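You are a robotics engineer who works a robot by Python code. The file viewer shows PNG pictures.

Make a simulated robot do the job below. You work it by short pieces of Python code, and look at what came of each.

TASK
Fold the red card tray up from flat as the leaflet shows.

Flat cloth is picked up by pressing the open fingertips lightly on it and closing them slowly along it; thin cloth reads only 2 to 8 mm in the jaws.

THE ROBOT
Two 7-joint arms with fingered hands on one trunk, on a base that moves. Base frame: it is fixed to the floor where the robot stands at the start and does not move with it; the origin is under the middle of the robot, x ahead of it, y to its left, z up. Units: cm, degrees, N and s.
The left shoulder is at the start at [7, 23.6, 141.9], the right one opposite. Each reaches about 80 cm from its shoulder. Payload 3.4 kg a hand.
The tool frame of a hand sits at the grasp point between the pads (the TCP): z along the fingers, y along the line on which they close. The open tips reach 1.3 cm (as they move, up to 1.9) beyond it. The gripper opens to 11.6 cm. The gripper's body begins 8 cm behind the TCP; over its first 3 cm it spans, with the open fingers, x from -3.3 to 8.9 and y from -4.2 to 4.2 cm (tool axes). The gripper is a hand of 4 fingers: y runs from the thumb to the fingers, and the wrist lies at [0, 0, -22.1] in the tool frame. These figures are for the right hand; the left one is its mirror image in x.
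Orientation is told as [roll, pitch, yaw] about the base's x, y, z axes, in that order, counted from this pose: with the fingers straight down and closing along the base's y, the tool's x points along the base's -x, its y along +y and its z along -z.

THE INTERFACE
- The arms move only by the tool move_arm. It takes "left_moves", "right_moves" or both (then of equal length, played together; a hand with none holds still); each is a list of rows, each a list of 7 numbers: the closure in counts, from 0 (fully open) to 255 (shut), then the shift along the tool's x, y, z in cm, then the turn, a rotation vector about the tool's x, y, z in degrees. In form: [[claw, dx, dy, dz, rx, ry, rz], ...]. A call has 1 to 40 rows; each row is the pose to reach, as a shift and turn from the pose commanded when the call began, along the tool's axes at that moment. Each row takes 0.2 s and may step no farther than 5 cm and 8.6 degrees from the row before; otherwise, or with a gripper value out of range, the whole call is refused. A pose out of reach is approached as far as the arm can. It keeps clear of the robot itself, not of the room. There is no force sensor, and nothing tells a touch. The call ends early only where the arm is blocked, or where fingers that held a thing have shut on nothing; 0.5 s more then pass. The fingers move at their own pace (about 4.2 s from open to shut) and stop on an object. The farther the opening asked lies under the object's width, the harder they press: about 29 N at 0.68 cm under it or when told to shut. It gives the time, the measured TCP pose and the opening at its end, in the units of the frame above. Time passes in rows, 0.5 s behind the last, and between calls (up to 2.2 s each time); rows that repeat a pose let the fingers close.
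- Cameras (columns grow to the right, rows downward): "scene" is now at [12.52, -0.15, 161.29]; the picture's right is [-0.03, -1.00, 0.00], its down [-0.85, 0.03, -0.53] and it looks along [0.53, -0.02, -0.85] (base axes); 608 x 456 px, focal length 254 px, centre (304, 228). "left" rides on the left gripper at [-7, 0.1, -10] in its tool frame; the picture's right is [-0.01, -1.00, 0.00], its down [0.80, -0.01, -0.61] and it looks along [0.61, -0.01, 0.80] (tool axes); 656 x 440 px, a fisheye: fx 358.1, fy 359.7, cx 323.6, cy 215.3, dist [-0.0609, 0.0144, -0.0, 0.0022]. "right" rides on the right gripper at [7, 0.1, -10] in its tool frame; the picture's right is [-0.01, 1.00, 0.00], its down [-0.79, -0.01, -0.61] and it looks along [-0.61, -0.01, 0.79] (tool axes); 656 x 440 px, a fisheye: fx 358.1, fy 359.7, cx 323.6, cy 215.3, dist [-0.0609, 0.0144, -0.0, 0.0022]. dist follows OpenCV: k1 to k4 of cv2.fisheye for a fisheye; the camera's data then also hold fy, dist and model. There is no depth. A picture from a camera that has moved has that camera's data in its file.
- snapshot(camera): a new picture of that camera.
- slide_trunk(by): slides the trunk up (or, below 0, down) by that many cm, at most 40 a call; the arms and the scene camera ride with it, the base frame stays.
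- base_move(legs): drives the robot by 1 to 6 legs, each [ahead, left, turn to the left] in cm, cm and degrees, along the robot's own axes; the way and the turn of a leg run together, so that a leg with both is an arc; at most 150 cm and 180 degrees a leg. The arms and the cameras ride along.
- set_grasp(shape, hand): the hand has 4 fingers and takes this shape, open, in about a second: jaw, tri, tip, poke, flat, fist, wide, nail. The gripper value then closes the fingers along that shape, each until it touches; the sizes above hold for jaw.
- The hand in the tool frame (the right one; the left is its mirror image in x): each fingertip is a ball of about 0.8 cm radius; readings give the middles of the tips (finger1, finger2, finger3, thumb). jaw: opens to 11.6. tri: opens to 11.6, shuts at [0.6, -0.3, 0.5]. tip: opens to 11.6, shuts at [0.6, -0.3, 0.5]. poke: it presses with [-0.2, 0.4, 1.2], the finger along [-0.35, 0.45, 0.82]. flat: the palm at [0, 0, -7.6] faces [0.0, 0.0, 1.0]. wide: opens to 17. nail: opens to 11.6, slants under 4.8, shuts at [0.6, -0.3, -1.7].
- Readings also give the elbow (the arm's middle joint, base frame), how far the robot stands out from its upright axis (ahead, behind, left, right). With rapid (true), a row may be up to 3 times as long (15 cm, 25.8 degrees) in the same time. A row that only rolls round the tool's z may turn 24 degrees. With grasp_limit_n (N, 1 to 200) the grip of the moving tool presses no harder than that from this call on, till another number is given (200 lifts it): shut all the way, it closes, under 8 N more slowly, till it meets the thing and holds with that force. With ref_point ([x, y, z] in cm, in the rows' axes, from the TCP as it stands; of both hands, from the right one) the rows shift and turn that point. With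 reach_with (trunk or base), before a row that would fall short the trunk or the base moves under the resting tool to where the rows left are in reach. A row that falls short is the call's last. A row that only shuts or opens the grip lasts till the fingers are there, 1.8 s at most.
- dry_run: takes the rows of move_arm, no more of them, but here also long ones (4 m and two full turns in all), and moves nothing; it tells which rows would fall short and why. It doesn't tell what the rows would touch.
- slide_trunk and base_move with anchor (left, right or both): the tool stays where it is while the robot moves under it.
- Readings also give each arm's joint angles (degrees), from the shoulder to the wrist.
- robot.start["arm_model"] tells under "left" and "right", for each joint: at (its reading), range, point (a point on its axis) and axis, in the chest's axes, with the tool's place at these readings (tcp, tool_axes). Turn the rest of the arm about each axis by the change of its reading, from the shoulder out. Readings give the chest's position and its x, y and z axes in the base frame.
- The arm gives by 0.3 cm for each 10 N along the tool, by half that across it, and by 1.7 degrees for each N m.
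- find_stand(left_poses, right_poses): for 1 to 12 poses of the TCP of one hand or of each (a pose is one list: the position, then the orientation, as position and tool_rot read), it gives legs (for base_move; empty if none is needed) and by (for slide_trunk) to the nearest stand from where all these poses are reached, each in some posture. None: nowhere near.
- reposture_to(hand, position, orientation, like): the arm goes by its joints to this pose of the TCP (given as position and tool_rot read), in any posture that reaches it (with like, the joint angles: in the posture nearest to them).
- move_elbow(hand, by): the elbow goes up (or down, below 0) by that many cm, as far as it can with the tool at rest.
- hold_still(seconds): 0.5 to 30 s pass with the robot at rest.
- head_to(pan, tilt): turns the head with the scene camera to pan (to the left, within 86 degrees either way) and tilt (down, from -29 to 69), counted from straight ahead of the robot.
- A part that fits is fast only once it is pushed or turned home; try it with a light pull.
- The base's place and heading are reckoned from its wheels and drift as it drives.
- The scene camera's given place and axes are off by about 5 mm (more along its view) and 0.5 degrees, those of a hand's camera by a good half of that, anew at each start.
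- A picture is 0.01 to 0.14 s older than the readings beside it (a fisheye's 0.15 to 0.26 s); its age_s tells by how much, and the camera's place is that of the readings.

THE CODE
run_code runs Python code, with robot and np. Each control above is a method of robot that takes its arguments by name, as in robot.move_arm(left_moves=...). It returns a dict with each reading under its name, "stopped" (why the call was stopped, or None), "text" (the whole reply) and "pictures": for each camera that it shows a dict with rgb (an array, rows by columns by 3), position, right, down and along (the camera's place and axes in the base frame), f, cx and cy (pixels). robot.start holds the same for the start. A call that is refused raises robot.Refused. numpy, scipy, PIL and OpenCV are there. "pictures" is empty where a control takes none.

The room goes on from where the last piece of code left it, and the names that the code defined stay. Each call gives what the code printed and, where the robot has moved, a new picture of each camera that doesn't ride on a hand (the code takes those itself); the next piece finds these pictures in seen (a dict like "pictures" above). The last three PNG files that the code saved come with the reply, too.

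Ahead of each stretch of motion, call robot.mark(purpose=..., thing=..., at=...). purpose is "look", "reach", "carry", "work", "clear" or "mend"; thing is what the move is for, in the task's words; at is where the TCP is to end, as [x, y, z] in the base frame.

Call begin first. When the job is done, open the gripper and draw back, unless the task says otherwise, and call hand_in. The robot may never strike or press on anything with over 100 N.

Request:
begin()

```text
The code runs in /workdir/runs/start0.
clock: 0.0
left_position: [49.61, 24.93, 106.0]
left_tool_rot: [0.1, 0.2, 0.0]
left_finger_gap: 11.61
left_shape: jaw
left_fingertips: [[-1.86, 6.54, 0.5], [1.92, 6.63, 0.46], [1.91, -6.66, 0.45], [-1.92, -6.65, 0.47]]
left_joint angles: [40.9, 41.2, -46.1, 91.5, 55.2, -96.2, 124.2]
left_elbow: [23.04, 40.08, 126.72]
right_position: [44.06, -19.55, 105.44]
right_tool_rot: [-0.1, 0.1, 0.1]
right_finger_gap: 11.61
right_shape: jaw
right_fingertips: [[1.93, 6.59, 0.54], [-1.96, 6.61, 0.53], [-1.87, -6.61, 0.47], [1.91, -6.58, 0.5]]
right_joint angles: [16.4, 15.9, -18.3, 105.5, 21.9, -115.1, -66.3]
right_elbow: [17.14, -30.13, 117.28]
trunk travel left (down, up): [-92.5, 1.5]
robot x, y, heading: [0.13, 0.29, 0.2]
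stands out: [59.1, 26.3, 47.9, 36.6]
chest position: [0.37, 0.02, 141.85]
chest axes: [[1.0, 0.0, -0.0026], [0.0, 1.0, -0.0004], [0.0026, 0.0004, 1.0]]
head pan, tilt: [-1.7, 57.7]
at 0 s; pictures: scene
```

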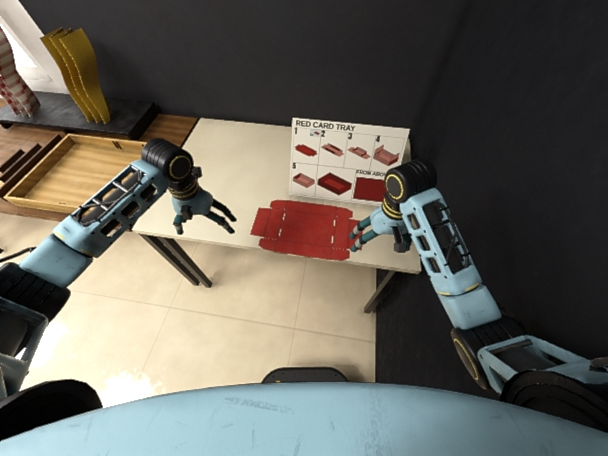

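```python
from PIL import Image
import cv2, json
print(robot.start.keys())
P={}
for c in ['scene','left','right']:
    r=robot.snapshot(camera=c)
    p=r['pictures'][c]; P[c]=p
    print(c,{k:v for k,v in p.items() if k!='rgb'})
    if c!='scene': Image.fromarray(p['rgb']).resize((1312,880),Image.LANCZOS).save(c+'.png')
Image.fromarray(P['scene']['rgb']).crop((230,100,440,280)).resize((1260,1080),Image.LANCZOS).save('scene.png')
print(robot.start['arm_model'])
```

```text
dict_keys(['stopped', 'text', 'clock', 'left_position', 'left_tool_rot', 'left_finger_gap', 'left_shape', 'left_fingertips', 'left_joint angles', 'left_elbow', 'right_position', 'right_tool_rot', 'right_finger_gap', 'right_shape', 'right_fingertips', 'right_joint angles', 'right_elbow', 'trunk travel left (down, up)', 'robot x, y, heading', 'stands out', 'chest position', 'chest axes', 'head pan, tilt', 'pictures', 'arm_model'])
scene {'position': array([ 1.2520e+01, -1.5000e-01,  1.6129e+02]), 'right': array([-3.030e-02, -9.995e-01,  5.000e-04]), 'down': array([-0.8465,  0.0254, -0.5318]), 'along': array([ 0.5315, -0.0165, -0.8469]), 'f': 254.5, 'cx': 304.0, 'cy': 228.0, 'age_s': 0.089}
left {'position': array([ 56.53,  24.92, 115.89]), 'right': array([ 9.4e-03, -1.0e+00,  9.0e-04]), 'down': array([-0.7935, -0.0069,  0.6085]), 'along': array([-0.6085, -0.0064, -0.7935]), 'f': 358.1, 'cx': 323.6, 'cy': 215.3, 'fy': 359.7, 'dist': array([-0.0609,  0.0144, -0.    ,  0.0022]), 'model': 'fisheye', 'age_s': 0.237}
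right {'position': array([ 37.02, -19.58, 115.4 ]), 'right': array([8.8e-03, 1.0e+00, 6.0e-04]), 'down': array([ 0.796 , -0.0074,  0.6053]), 'along': array([ 0.6053, -0.0048, -0.796 ]), 'f': 358.1, 'cx': 323.6, 'cy': 215.3, 'fy': 359.7, 'dist': array([-0.0609,  0.0144, -0.    ,  0.0022]), 'model': 'fisheye', 'age_s': 0.205}
{'left': {'at': [40.87, 41.16, -46.11, 91.48, 55.18, -96.23, 124.22], 'range': [[-66.0, 170.0], [-23.0, 147.0], [-147.0, 147.0], [2.0, 144.0], [-164.0, 164.0], [-115.0, 115.0], [-172.0, 172.0]], 'point': [[6.64, 16.87, 0.03], [6.64, 23.56, 0.04], [10.69, 28.96, -4.62], [22.54, 40.01, -15.21], [32.0, 36.42, -15.75], [48.95, 24.88, -13.45], [48.97, 24.88, -18.95]], 'axis': [[0.0, -1.0, -0.0004], [0.7545, -0.0002, 0.6563], [-0.4941, -0.6584, 0.5678], [-0.2442, -0.5216, -0.8175], [-0.8214, 0.5594, -0.1116], [-0.5627, -0.8267, -0.0028], [-0.0041, -0.0006, 1.0]], 'slides': [False, False, False, False, False, False, False], 'tcp': [49.04, 24.89, -35.59], 'tool_axes': [[-1.0, 0.0004, -0.0041], [0.0004, 1.0, 0.0006], [0.0041, 0.0006, -1.0]]}, 'right': {'at': [16.4, 15.86, -18.3, 105.53, 21.87, -115.15, -66.27], 'range': [[-66.0, 170.0], [-23.0, 147.0], [-147.0, 147.0], [2.0, 144.0], [-164.0, 164.0], [-115.0, 115.0], [-172.0, 172.0]], 'point': [[6.64, -16.97, 0.02], [6.64, -23.66, 0.02], [8.88, -25.9, -7.55], [16.81, -30.26, -24.67], [26.31, -27.25, -22.91], [43.38, -19.74, -14.07], [43.4, -19.74, -19.57]], 'axis': [[0.0, -1.0, -0.0004], [-0.9586, 0.0001, -0.2847], [0.2739, -0.2729, -0.9222], [0.2271, -0.9134, 0.3378], [0.8272, 0.364, 0.4282], [0.4022, -0.9155, 0.0012], [0.0038, 0.0003, -1.0]], 'slides': [False, False, False, False, False, False, False], 'tcp': [43.47, -19.73, -36.22], 'tool_axes': [[-1.0, 0.0003, -0.0038], [0.0003, 1.0, 0.0003], [0.0038, 0.0003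, -1.0]]}}
at 0 s; pictures: left.png, right.png, scene.png
```

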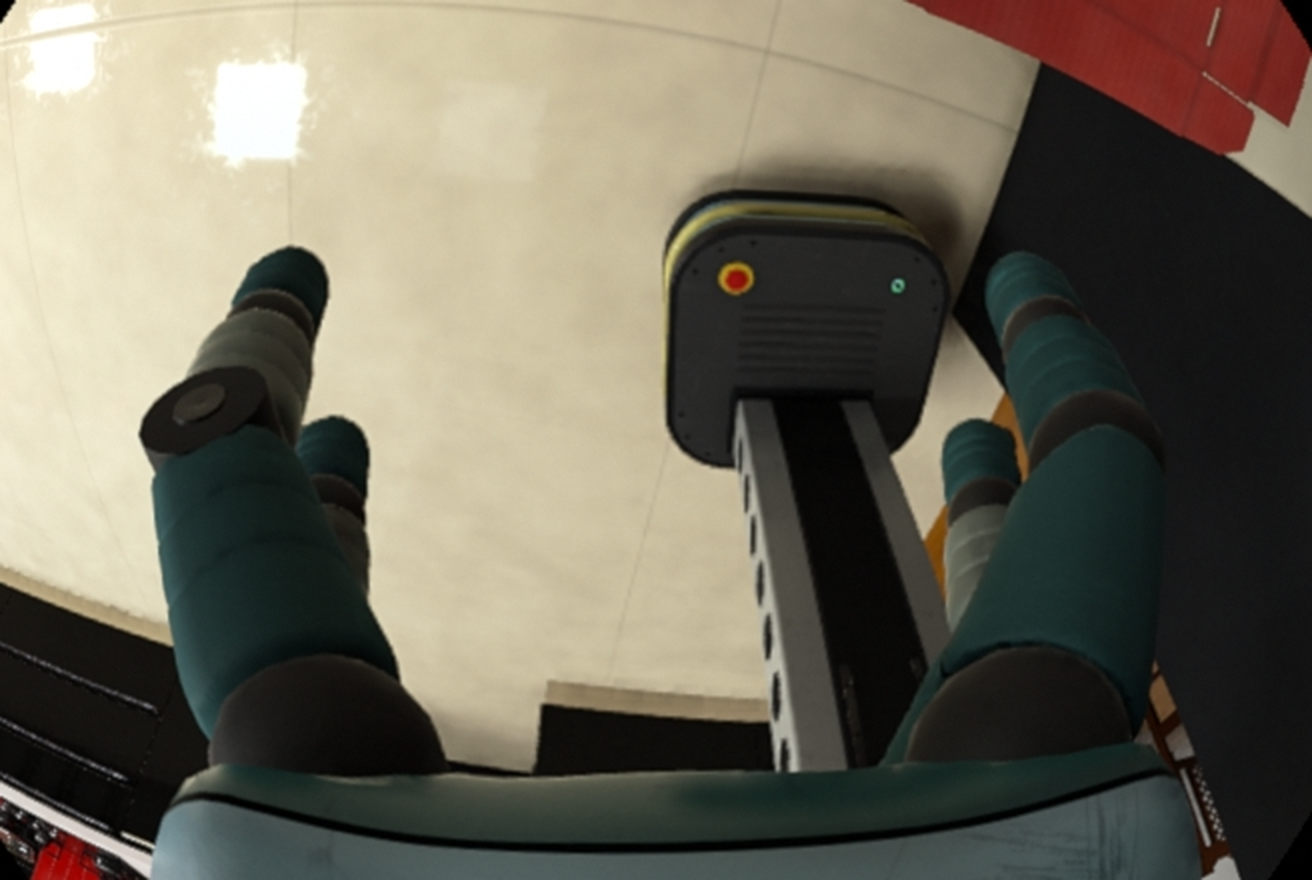

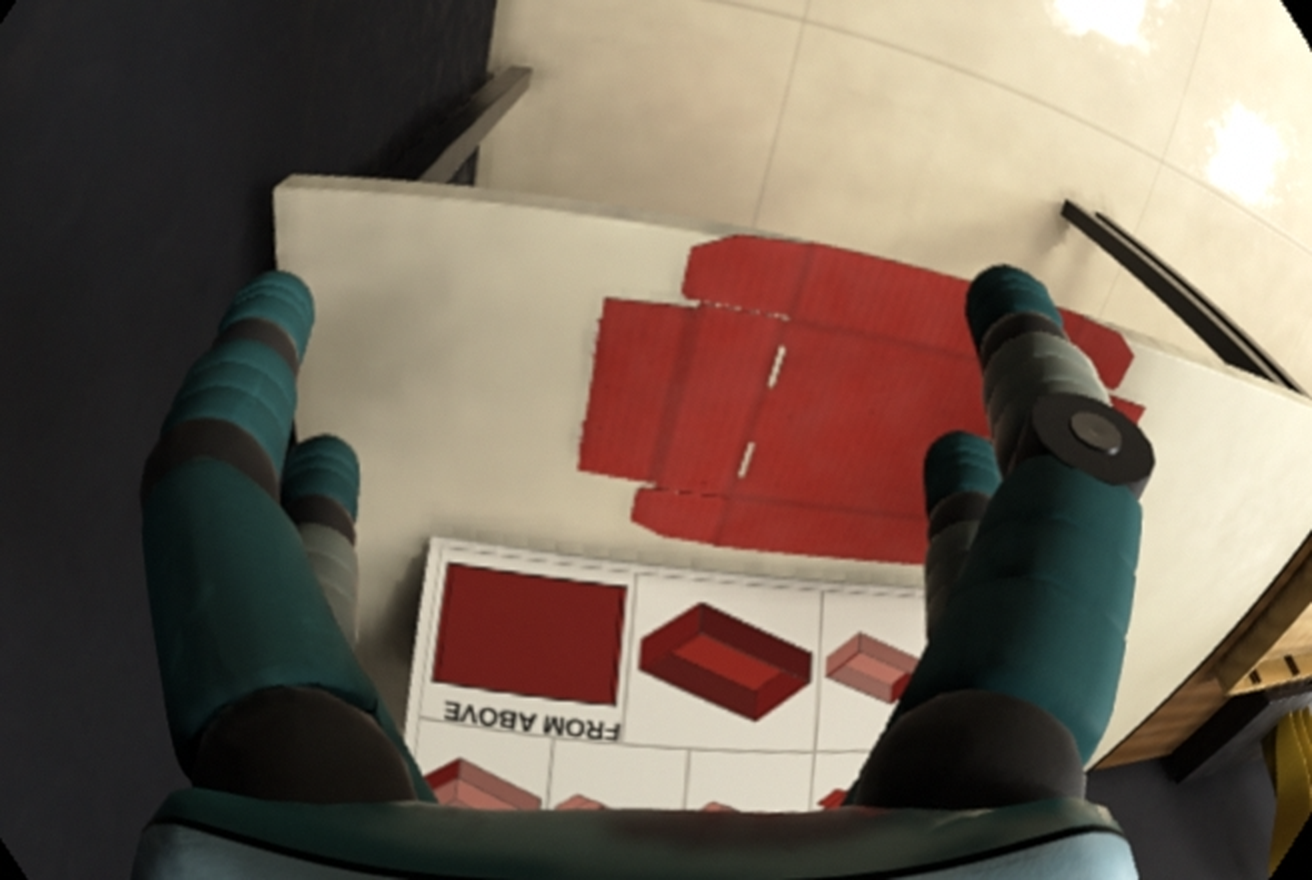

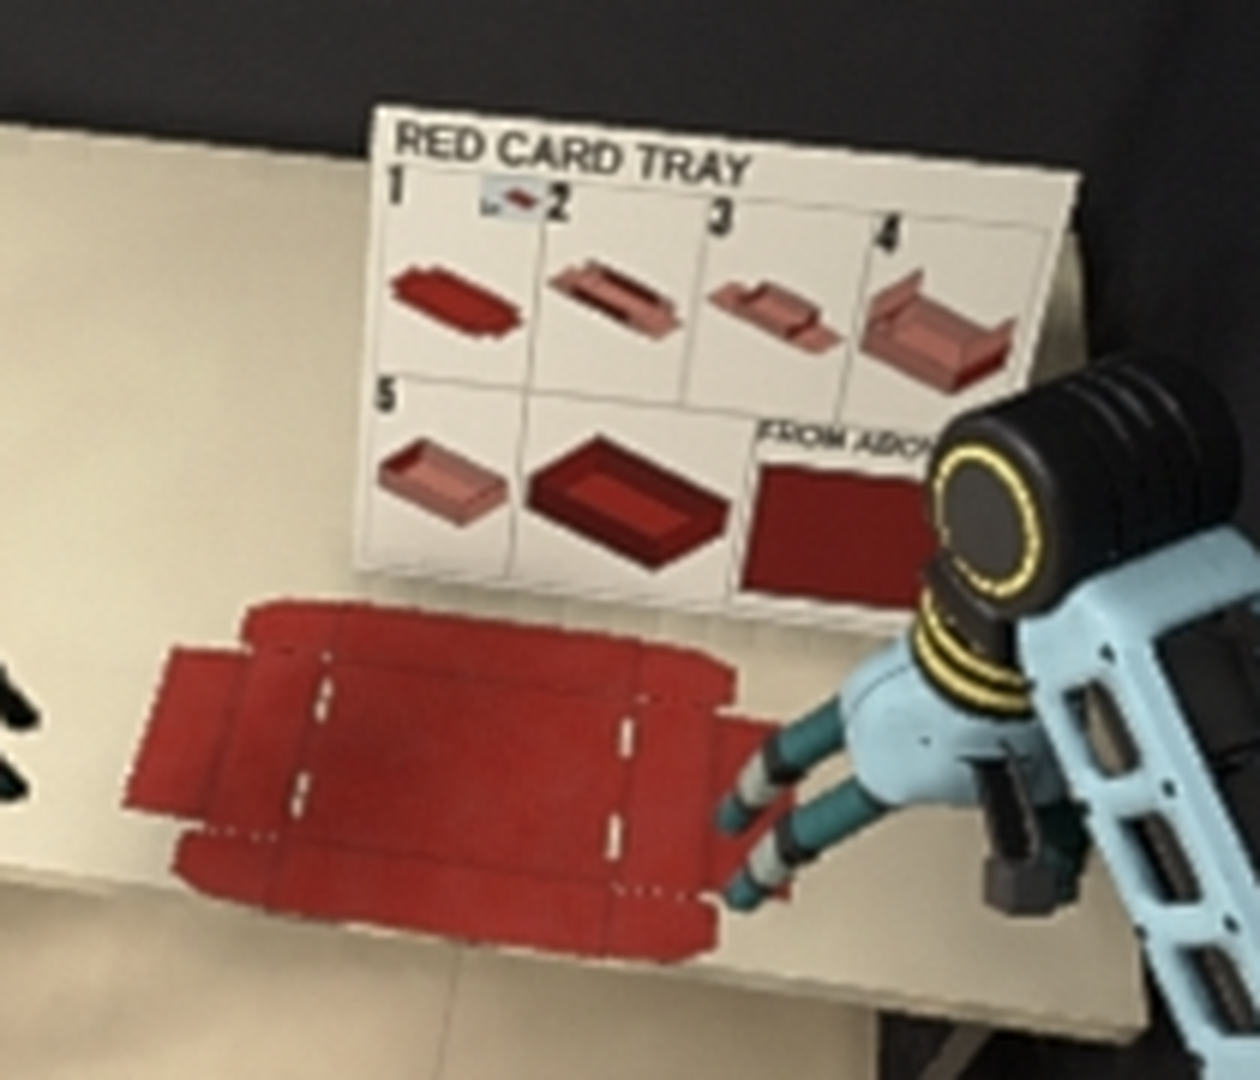

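```python
from scipy.spatial.transform import Rotation as Rot
from PIL import ImageDraw
def ray(p,u,v):
    if p.get('model')=='fisheye':
        K=np.array([[p['f'],0,p['cx']],[0,p['fy'],p['cy']],[0,0,1.]])
        x=(u-p['cx'])/p['f']; y=(v-p['cy'])/p['fy']; td=np.hypot(x,y); th=td; k=p['dist']
        for _ in range(20):
            th-= (th*(1+k[0]*th**2+k[1]*th**4+k[2]*th**6+k[3]*th**8)-td)/(1+3*k[0]*th**2+5*k[1]*th**4+7*k[2]*th**6+9*k[3]*th**8)
        d=np.array([x/td*np.sin(th),y/td*np.sin(th),np.cos(th)])
    else:
        d=np.array([(u-p['cx'])/p['f'],(v-p['cy'])/p['f'],1])
    w=d[0]*p['right']+d[1]*p['down']+d[2]*p['along']
    return np.array(p['position'],float),w/np.linalg.norm(w)
def proj(p,X):
    X=np.atleast_2d(np.array(X,float))-p['position']
    x,y,z=X@p['right'],X@p['down'],X@p['along']
    if p.get('model')=='fisheye':
        r=np.hypot(x,y); th=np.arctan2(r,z); k=p['dist']
        td=th*(1+k[0]*th**2+k[1]*th**4+k[2]*th**6+k[3]*th**8)
        return np.stack([p['cx']+p['f']*td*x/r,p['cy']+p['fy']*td*y/r],1)
    return np.stack([p['cx']+p['f']*x/z,p['cy']+p['f']*y/z],1)
def onz(p,u,v,z):
    o,d=ray(p,u,v); return o+d*(z-o[2])/d[2]
def tri(*obs):
    A=np.zeros((3,3));b=np.zeros(3); rs=[ray(*o) for o in obs]
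    for o,d in rs:
        M=np.eye(3)-np.outer(d,d);A+=M;b+=M@o
    X=np.linalg.solve(A,b)
    return X,[round(float(np.linalg.norm(np.cross(X-o,d))),2) for o,d in rs]
def crop(p,box,s,name,grid=10,gamma=1.0):
    a=p['rgb']
    if gamma!=1: a=(255*(a/255.)**gamma).astype(np.uint8)
    im=Image.fromarray(a).crop(box).resize((int((box[2]-box[0])*s),int((box[3]-box[1])*s)),Image.BICUBIC)
    d=ImageDraw.Draw(im)
    if grid:
        for u in range((box[0]//grid+1)*grid,box[2],grid):
            x=(u+.5-box[0])*s; d.line([(x,0),(x,8)],fill='cyan'); d.text((x+2,8),str(u),fill='cyan')
        for v in range((box[1]//grid+1)*grid,box[3],grid):
            y=(v+.5-box[1])*s; d.line([(0,y),(8,y)],fill='cyan'); d.text((10,y-5),str(v),fill='cyan')
    im.save(name); return im
np.set_printoptions(precision=2,suppress=True)
P0=dict(P)
crop(P['scene'],(245,190,375,270),10,'a.png')
crop(P['right'],(275,105,585,295),5,'b.png')
crop(P['left'],(440,0,656,120),6,'c.png')
```

```text
at 0 s; pictures: a.png, b.png, c.png
```

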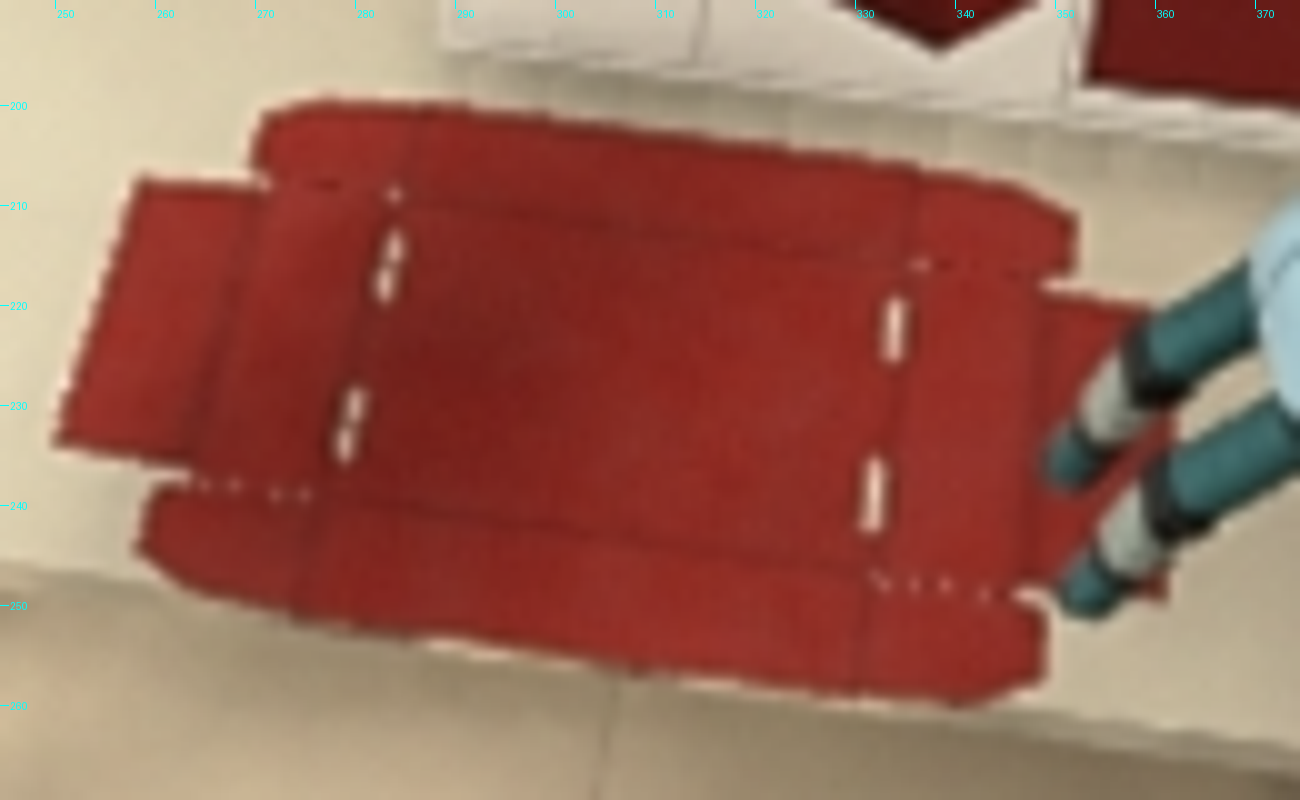

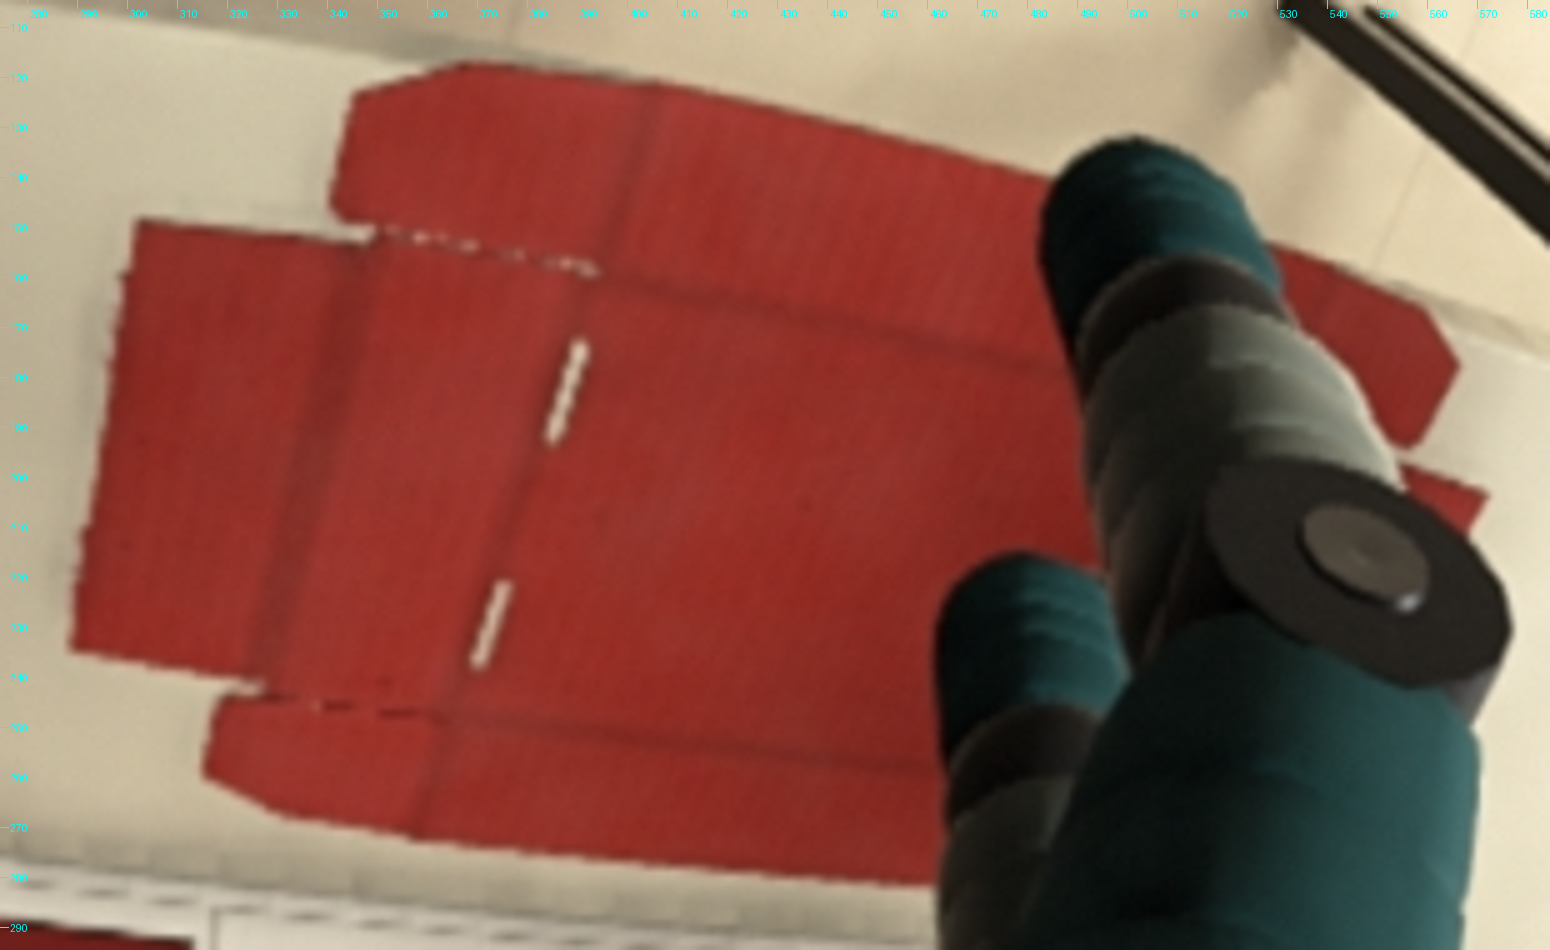

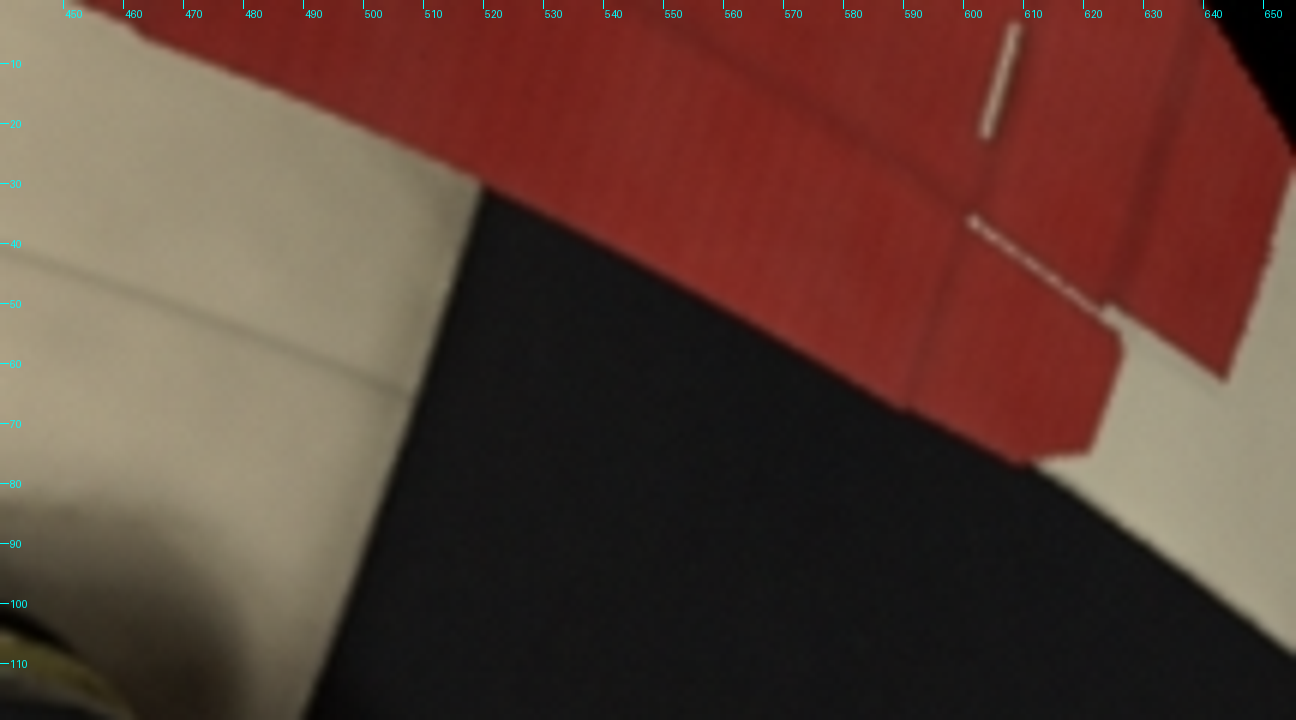

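```python
S=lambda x,y:(P0['scene'],245+x/10-.5,190+y/10-.5)
R_=lambda x,y:(P0['right'],275+x/5-.5,105+y/5-.5)
L_=lambda x,y:(P0['left'],440+x/6-.5,y/6-.5)
pts={
'slot near R near end':[S(871,533),R_(582,340),L_(986,138)],
'slot near R far end':[S(877,457),R_(552,445),L_(1016,22)],
'slot far R near':[S(892,362),R_(505,581)],
'slot far R far':[S(897,297),R_(478,669)],
'corner nearR':[S(873,577),R_(600,272),L_(968,217)],
'inner R near corner':[S(1167,602),R_(137,218),L_(1226,382)],
'ear NR a':[S(1045,680),R_(354,93),L_(1089,453)],
'ear NR b':[S(975,707),R_(462,62),L_(1020,465)],
'wall NR':[S(858,697),R_(655,84),L_(903,410)],
'ear FR a':[S(1078,213),R_(203,775)],
'ear NL a':[S(135,548),R_(1460,365)],
'inner L near':[S(53,443),R_(1489,494)],
}
for k,o in pts.items():
    print(k,*tri(*o), *( ['RL',tri(*o[1:])[0]] if len(o)==3 else []))
```

```text
slot near R near end [ 58.86 -11.72  77.57] [0.62, 0.42, 0.28] RL [ 59.09 -11.48  77.87]
slot near R far end [ 61.96 -12.19  77.65] [0.52, 0.37, 0.18] RL [ 62.13 -11.96  77.88]
slot far R near [ 64.56 -13.15  79.96] [0.27, 0.27]
slot far R far [ 67.45 -13.62  80.03] [0.26, 0.26]
corner nearR [ 56.9  -11.52  77.66] [0.62, 0.46, 0.24] RL [ 57.11 -11.22  77.97]
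inner R near corner [ 55.63 -22.51  77.5 ] [0.56, 0.34, 0.31] RL [ 55.83 -22.29  77.81]
ear NR a [ 52.46 -17.51  77.59] [0.5, 0.35, 0.25] RL [ 52.65 -17.27  77.88]
ear NR b [ 51.56 -14.99  77.57] [0.54, 0.36, 0.24] RL [ 51.79 -14.83  77.88]
wall NR [ 51.95 -10.59  77.66] [0.53, 0.42, 0.17] RL [ 52.16 -10.33  77.94]
ear FR a [ 70.43 -20.88  80.96] [0.17, 0.17]
ear NL a [58.04 15.39 78.76] [0.26, 0.26]
inner L near [62.58 18.76 78.82] [0.23, 0.23]
at 0 s; pictures: none, as the robot has not moved
```

```python
def ortho(p,z,x0=45,x1=90,y0=-40,y1=30,s=18,name=None):
    xs=x1-np.arange(int((x1-x0)*s))/s; ys=y1-np.arange(int((y1-y0)*s))/s
    Y,X=np.meshgrid(ys,xs)
    uv=proj(p,np.stack([X.ravel(),Y.ravel(),np.full(X.size,z)],1)).astype(np.float32)
    im=cv2.remap(p['rgb'],uv[:,0].reshape(X.shape),uv[:,1].reshape(X.shape),cv2.INTER_CUBIC)
    im=Image.fromarray(im); d=ImageDraw.Draw(im)
    for x in range(int(np.ceil(x0/5)*5),int(x1)+1,5):
        for y in range(int(np.ceil(y0/5)*5),int(y1)+1,5):
            u,v=(y1-y)*s,(x1-x)*s
            d.line([(u-3,v),(u+3,v)],fill='cyan');d.line([(u,v-3),(u,v+3)],fill='cyan')
            if x%10==0 and y%10==0: d.text((u+3,v+3),f'{x},{y}',fill='blue')
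    if name: im.save(name)
    return im
ortho(P0['scene'],77.8,name='a.png');ortho(P0['right'],77.8,name='b.png');ortho(P0['left'],77.8,name='c.png')
```

```text
at 0 s; pictures: a.png, b.png, c.png
```

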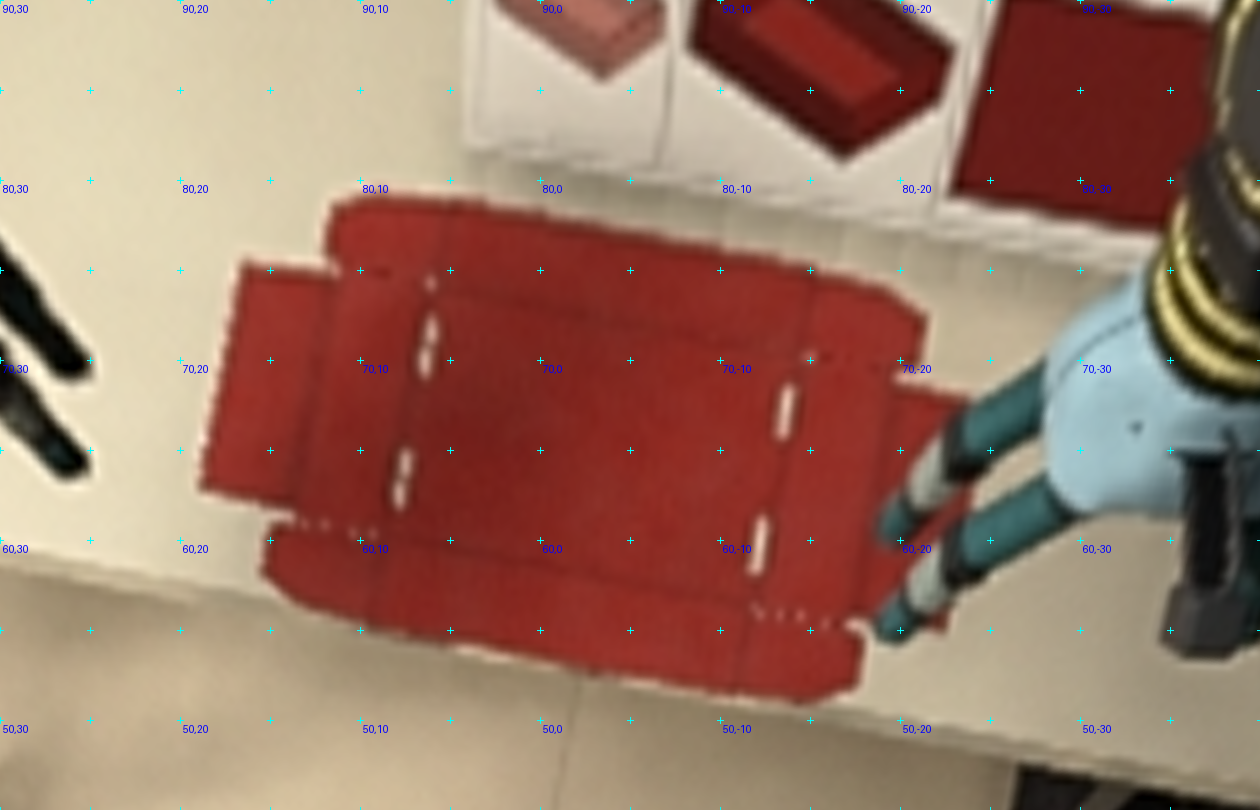

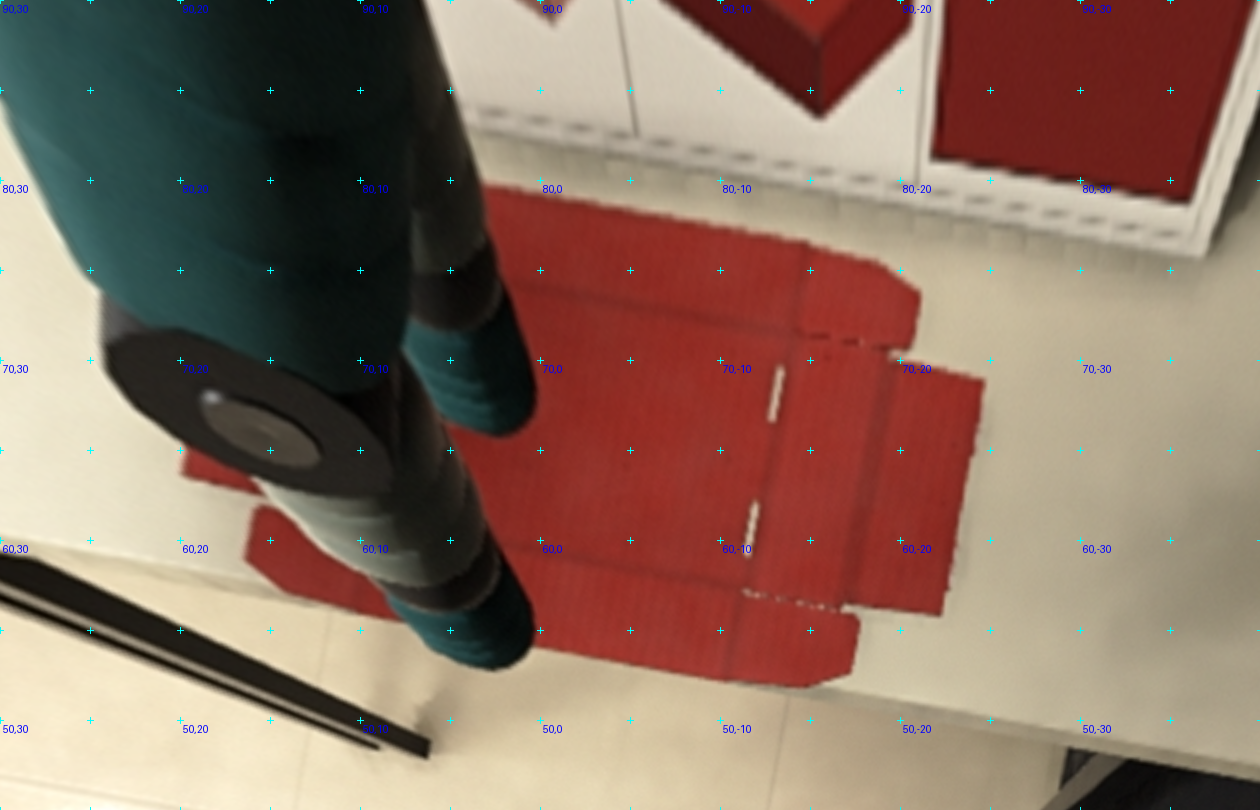

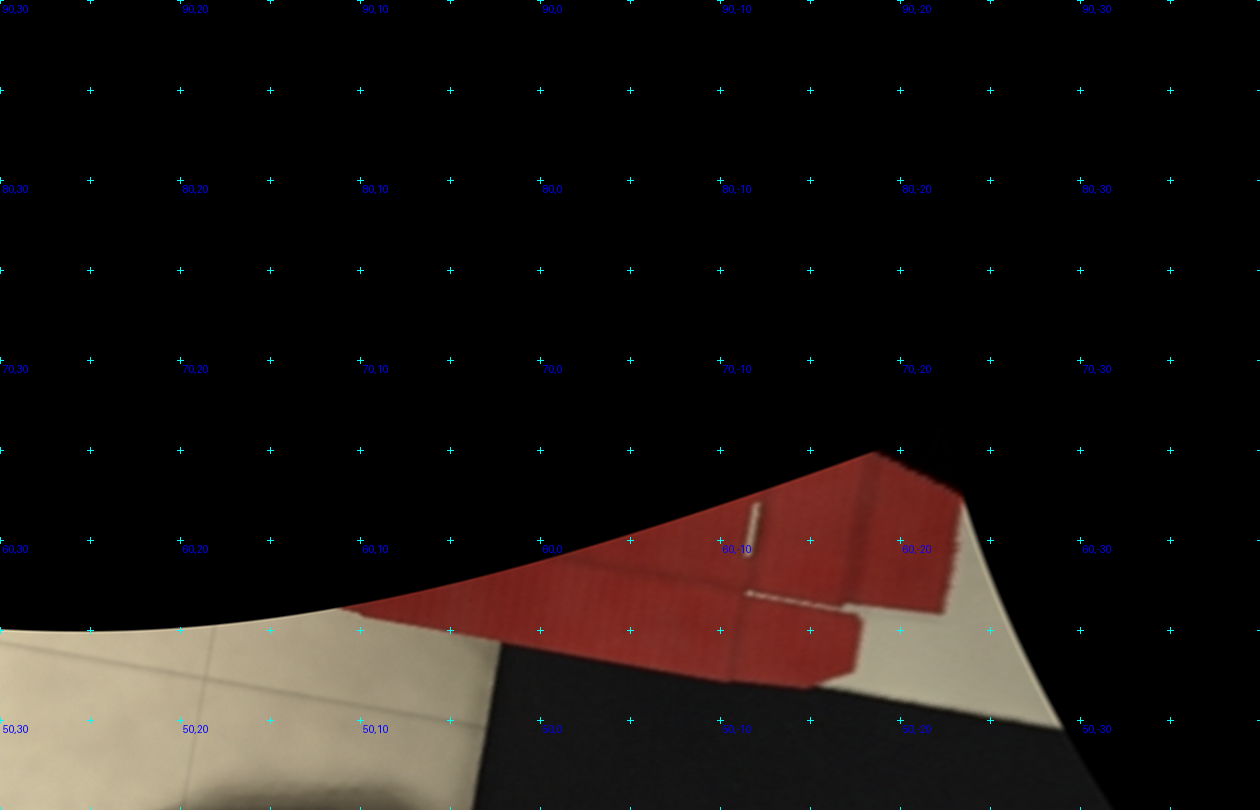

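```python
s=P0['scene'];r=P0['right'];l=P0['left']
print('wall floor',onz(s,376,320,0),onz(s,376,380,0),onz(l,1040/2,62/2,0),onz(l,955/2,315/2,0),onz(r,497/2,0,0),onz(r,478/2,180/2,0))
print('table edge',onz(s,135,230,77.7),onz(s,420,271,77.7),onz(r,277/2,188/2,77.7),onz(r,1300/2,402/2,77.7),onz(l,655,109,77.7),onz(l,612,77.5,77.7))
print('table back',onz(s,200,118,77.7),onz(s,290,126,77.7))
print('legs',onz(s,365,312,0),onz(s,209,286,0),onz(s,196,284,0))
print('leaflet bottom',onz(s,289,194.5,77.7),onz(r,432/2,538/2,77.7))
for z in (95,100,105): print(z,onz(s,292.5,117.5,z),onz(s,409.5,128.5,z))
print('base front',onz(s,305,368,20),onz(l,790/2,192/2,20))
crop(s,(160,170,250,250),12,'a.png',gamma=.7)
crop(r,(440,110,600,420),4,'b.png',gamma=.6)
crop(s,(285,112,415,210),10,'c.png',grid=0)
```

```text
wall floor [ 46.19 -45.18   0.  ] [ 14.92 -39.5    0.  ] [ 49.61 -44.35   0.  ] [ -3.33 -36.21  -0.  ] [ 40.11 -43.08   0.  ] [ 71.38 -48.49   0.  ]
table edge [66.02 63.41 77.7 ] [ 45.96 -41.9   77.7 ] [ 47.27 -41.87  77.7 ] [62.79 43.81 77.7 ] [ 49.42 -29.12  77.7 ] [ 51.84 -15.6   77.7 ]
table back [135.72  51.44  77.7 ] [127.58   3.58  77.7 ]
legs [ 51.15 -39.23   0.  ] [70.8  60.21  0.  ] [72.43 68.98  0.  ]
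leaflet bottom [81.88  4.05 77.7 ] [ 76.08 -36.8   77.7 ]
95 [109.41   1.75  95.  ] [100.72 -45.89  95.  ]
100 [102.1   1.6 100. ] [ 94.07 -42.44 100.  ]
105 [ 94.8    1.46 105.  ] [ 87.41 -38.99 105.  ]
base front [20.67 -0.95 20.  ] [25.46  4.37 20.  ]
at 0 s; pictures: a.png, b.png, c.png
```

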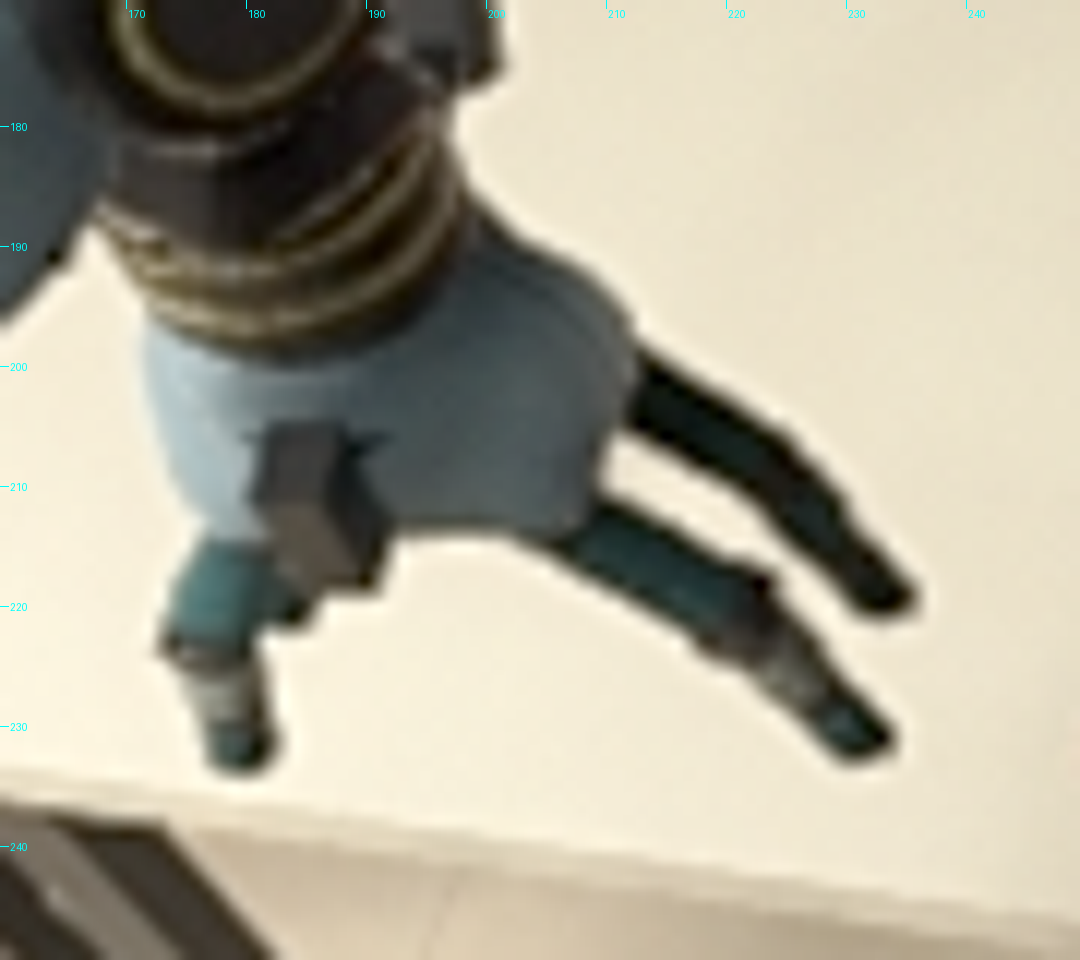

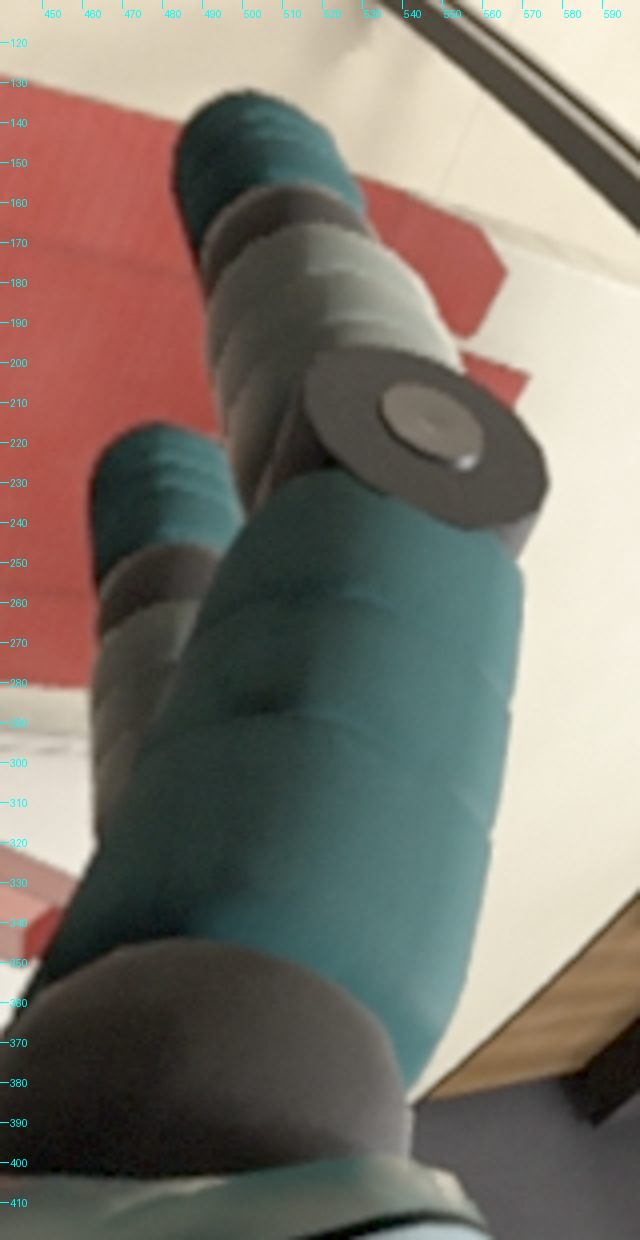

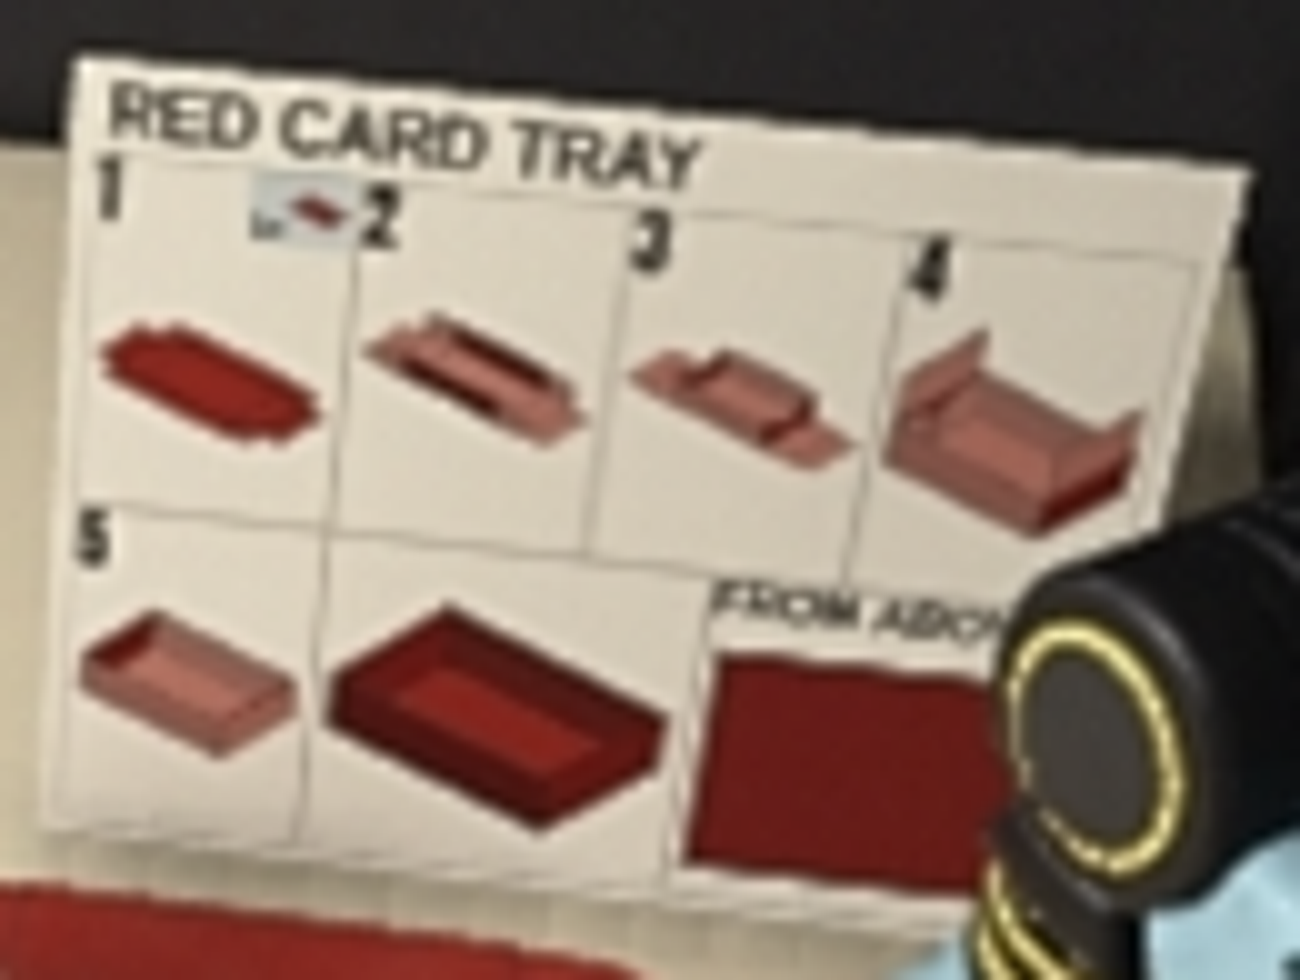

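```python
LOG=[]
def snap(tag,cams=('scene','left','right')):
    Q={}
    for c in cams:
        r=robot.snapshot(camera=c); Q[c]=r['pictures'][c]
    Q['r']={k:v for k,v in r.items() if k!='pictures'}
    SN[tag]=Q; return Q
SN={'0':dict(P0,r=robot.start)}
robot.mark(purpose='reach',thing='red card tray',at=[62.5,-9.5,105.4])
r=robot.base_move(legs=[[20.7,19.2,-10.2]]); last=r
print(r['text'])
Q=snap('1')
for c in ('left','right'): Image.fromarray(Q[c]['rgb']).resize((1312,880),Image.LANCZOS).save(c+'.png')
```

```text
clock: 2.1
left_position: [75.73, 33.77, 106.13]
left_tool_rot: [0.1, 0.0, -10.0]
left_finger_gap: 11.61
left_shape: jaw
left_fingertips: [[-1.86, 6.54, 0.5], [1.92, 6.63, 0.46], [1.91, -6.66, 0.45], [-1.92, -6.65, 0.47]]
left_joint angles: [40.8, 41.2, -46.1, 91.6, 55.3, -96.3, 124.2]
left_elbow: [52.5, 53.39, 126.7]
right_position: [62.56, -9.17, 105.52]
right_tool_rot: [0.0, 0.0, -9.9]
right_finger_gap: 11.61
right_shape: jaw
right_fingertips: [[1.93, 6.59, 0.54], [-1.96, 6.61, 0.53], [-1.87, -6.61, 0.47], [1.91, -6.58, 0.5]]
right_joint angles: [16.3, 15.9, -18.3, 105.7, 21.9, -115.2, -66.2]
right_elbow: [34.59, -15.2, 117.26]
trunk travel left (down, up): [-92.5, 1.5]
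robot x, y, heading: [22.84, 17.79, -9.9]
stands out: [58.9, 26.3, 47.7, 36.8]
chest position: [22.99, 17.53, 142.01]
chest axes: [[0.985, -0.1727, -0.0006], [0.1727, 0.985, 0.0012], [0.0003, -0.0013, 1.0]]
head pan, tilt: [-1.7, 57.7]
at 2 s; pictures: scene, left.png, right.png
```

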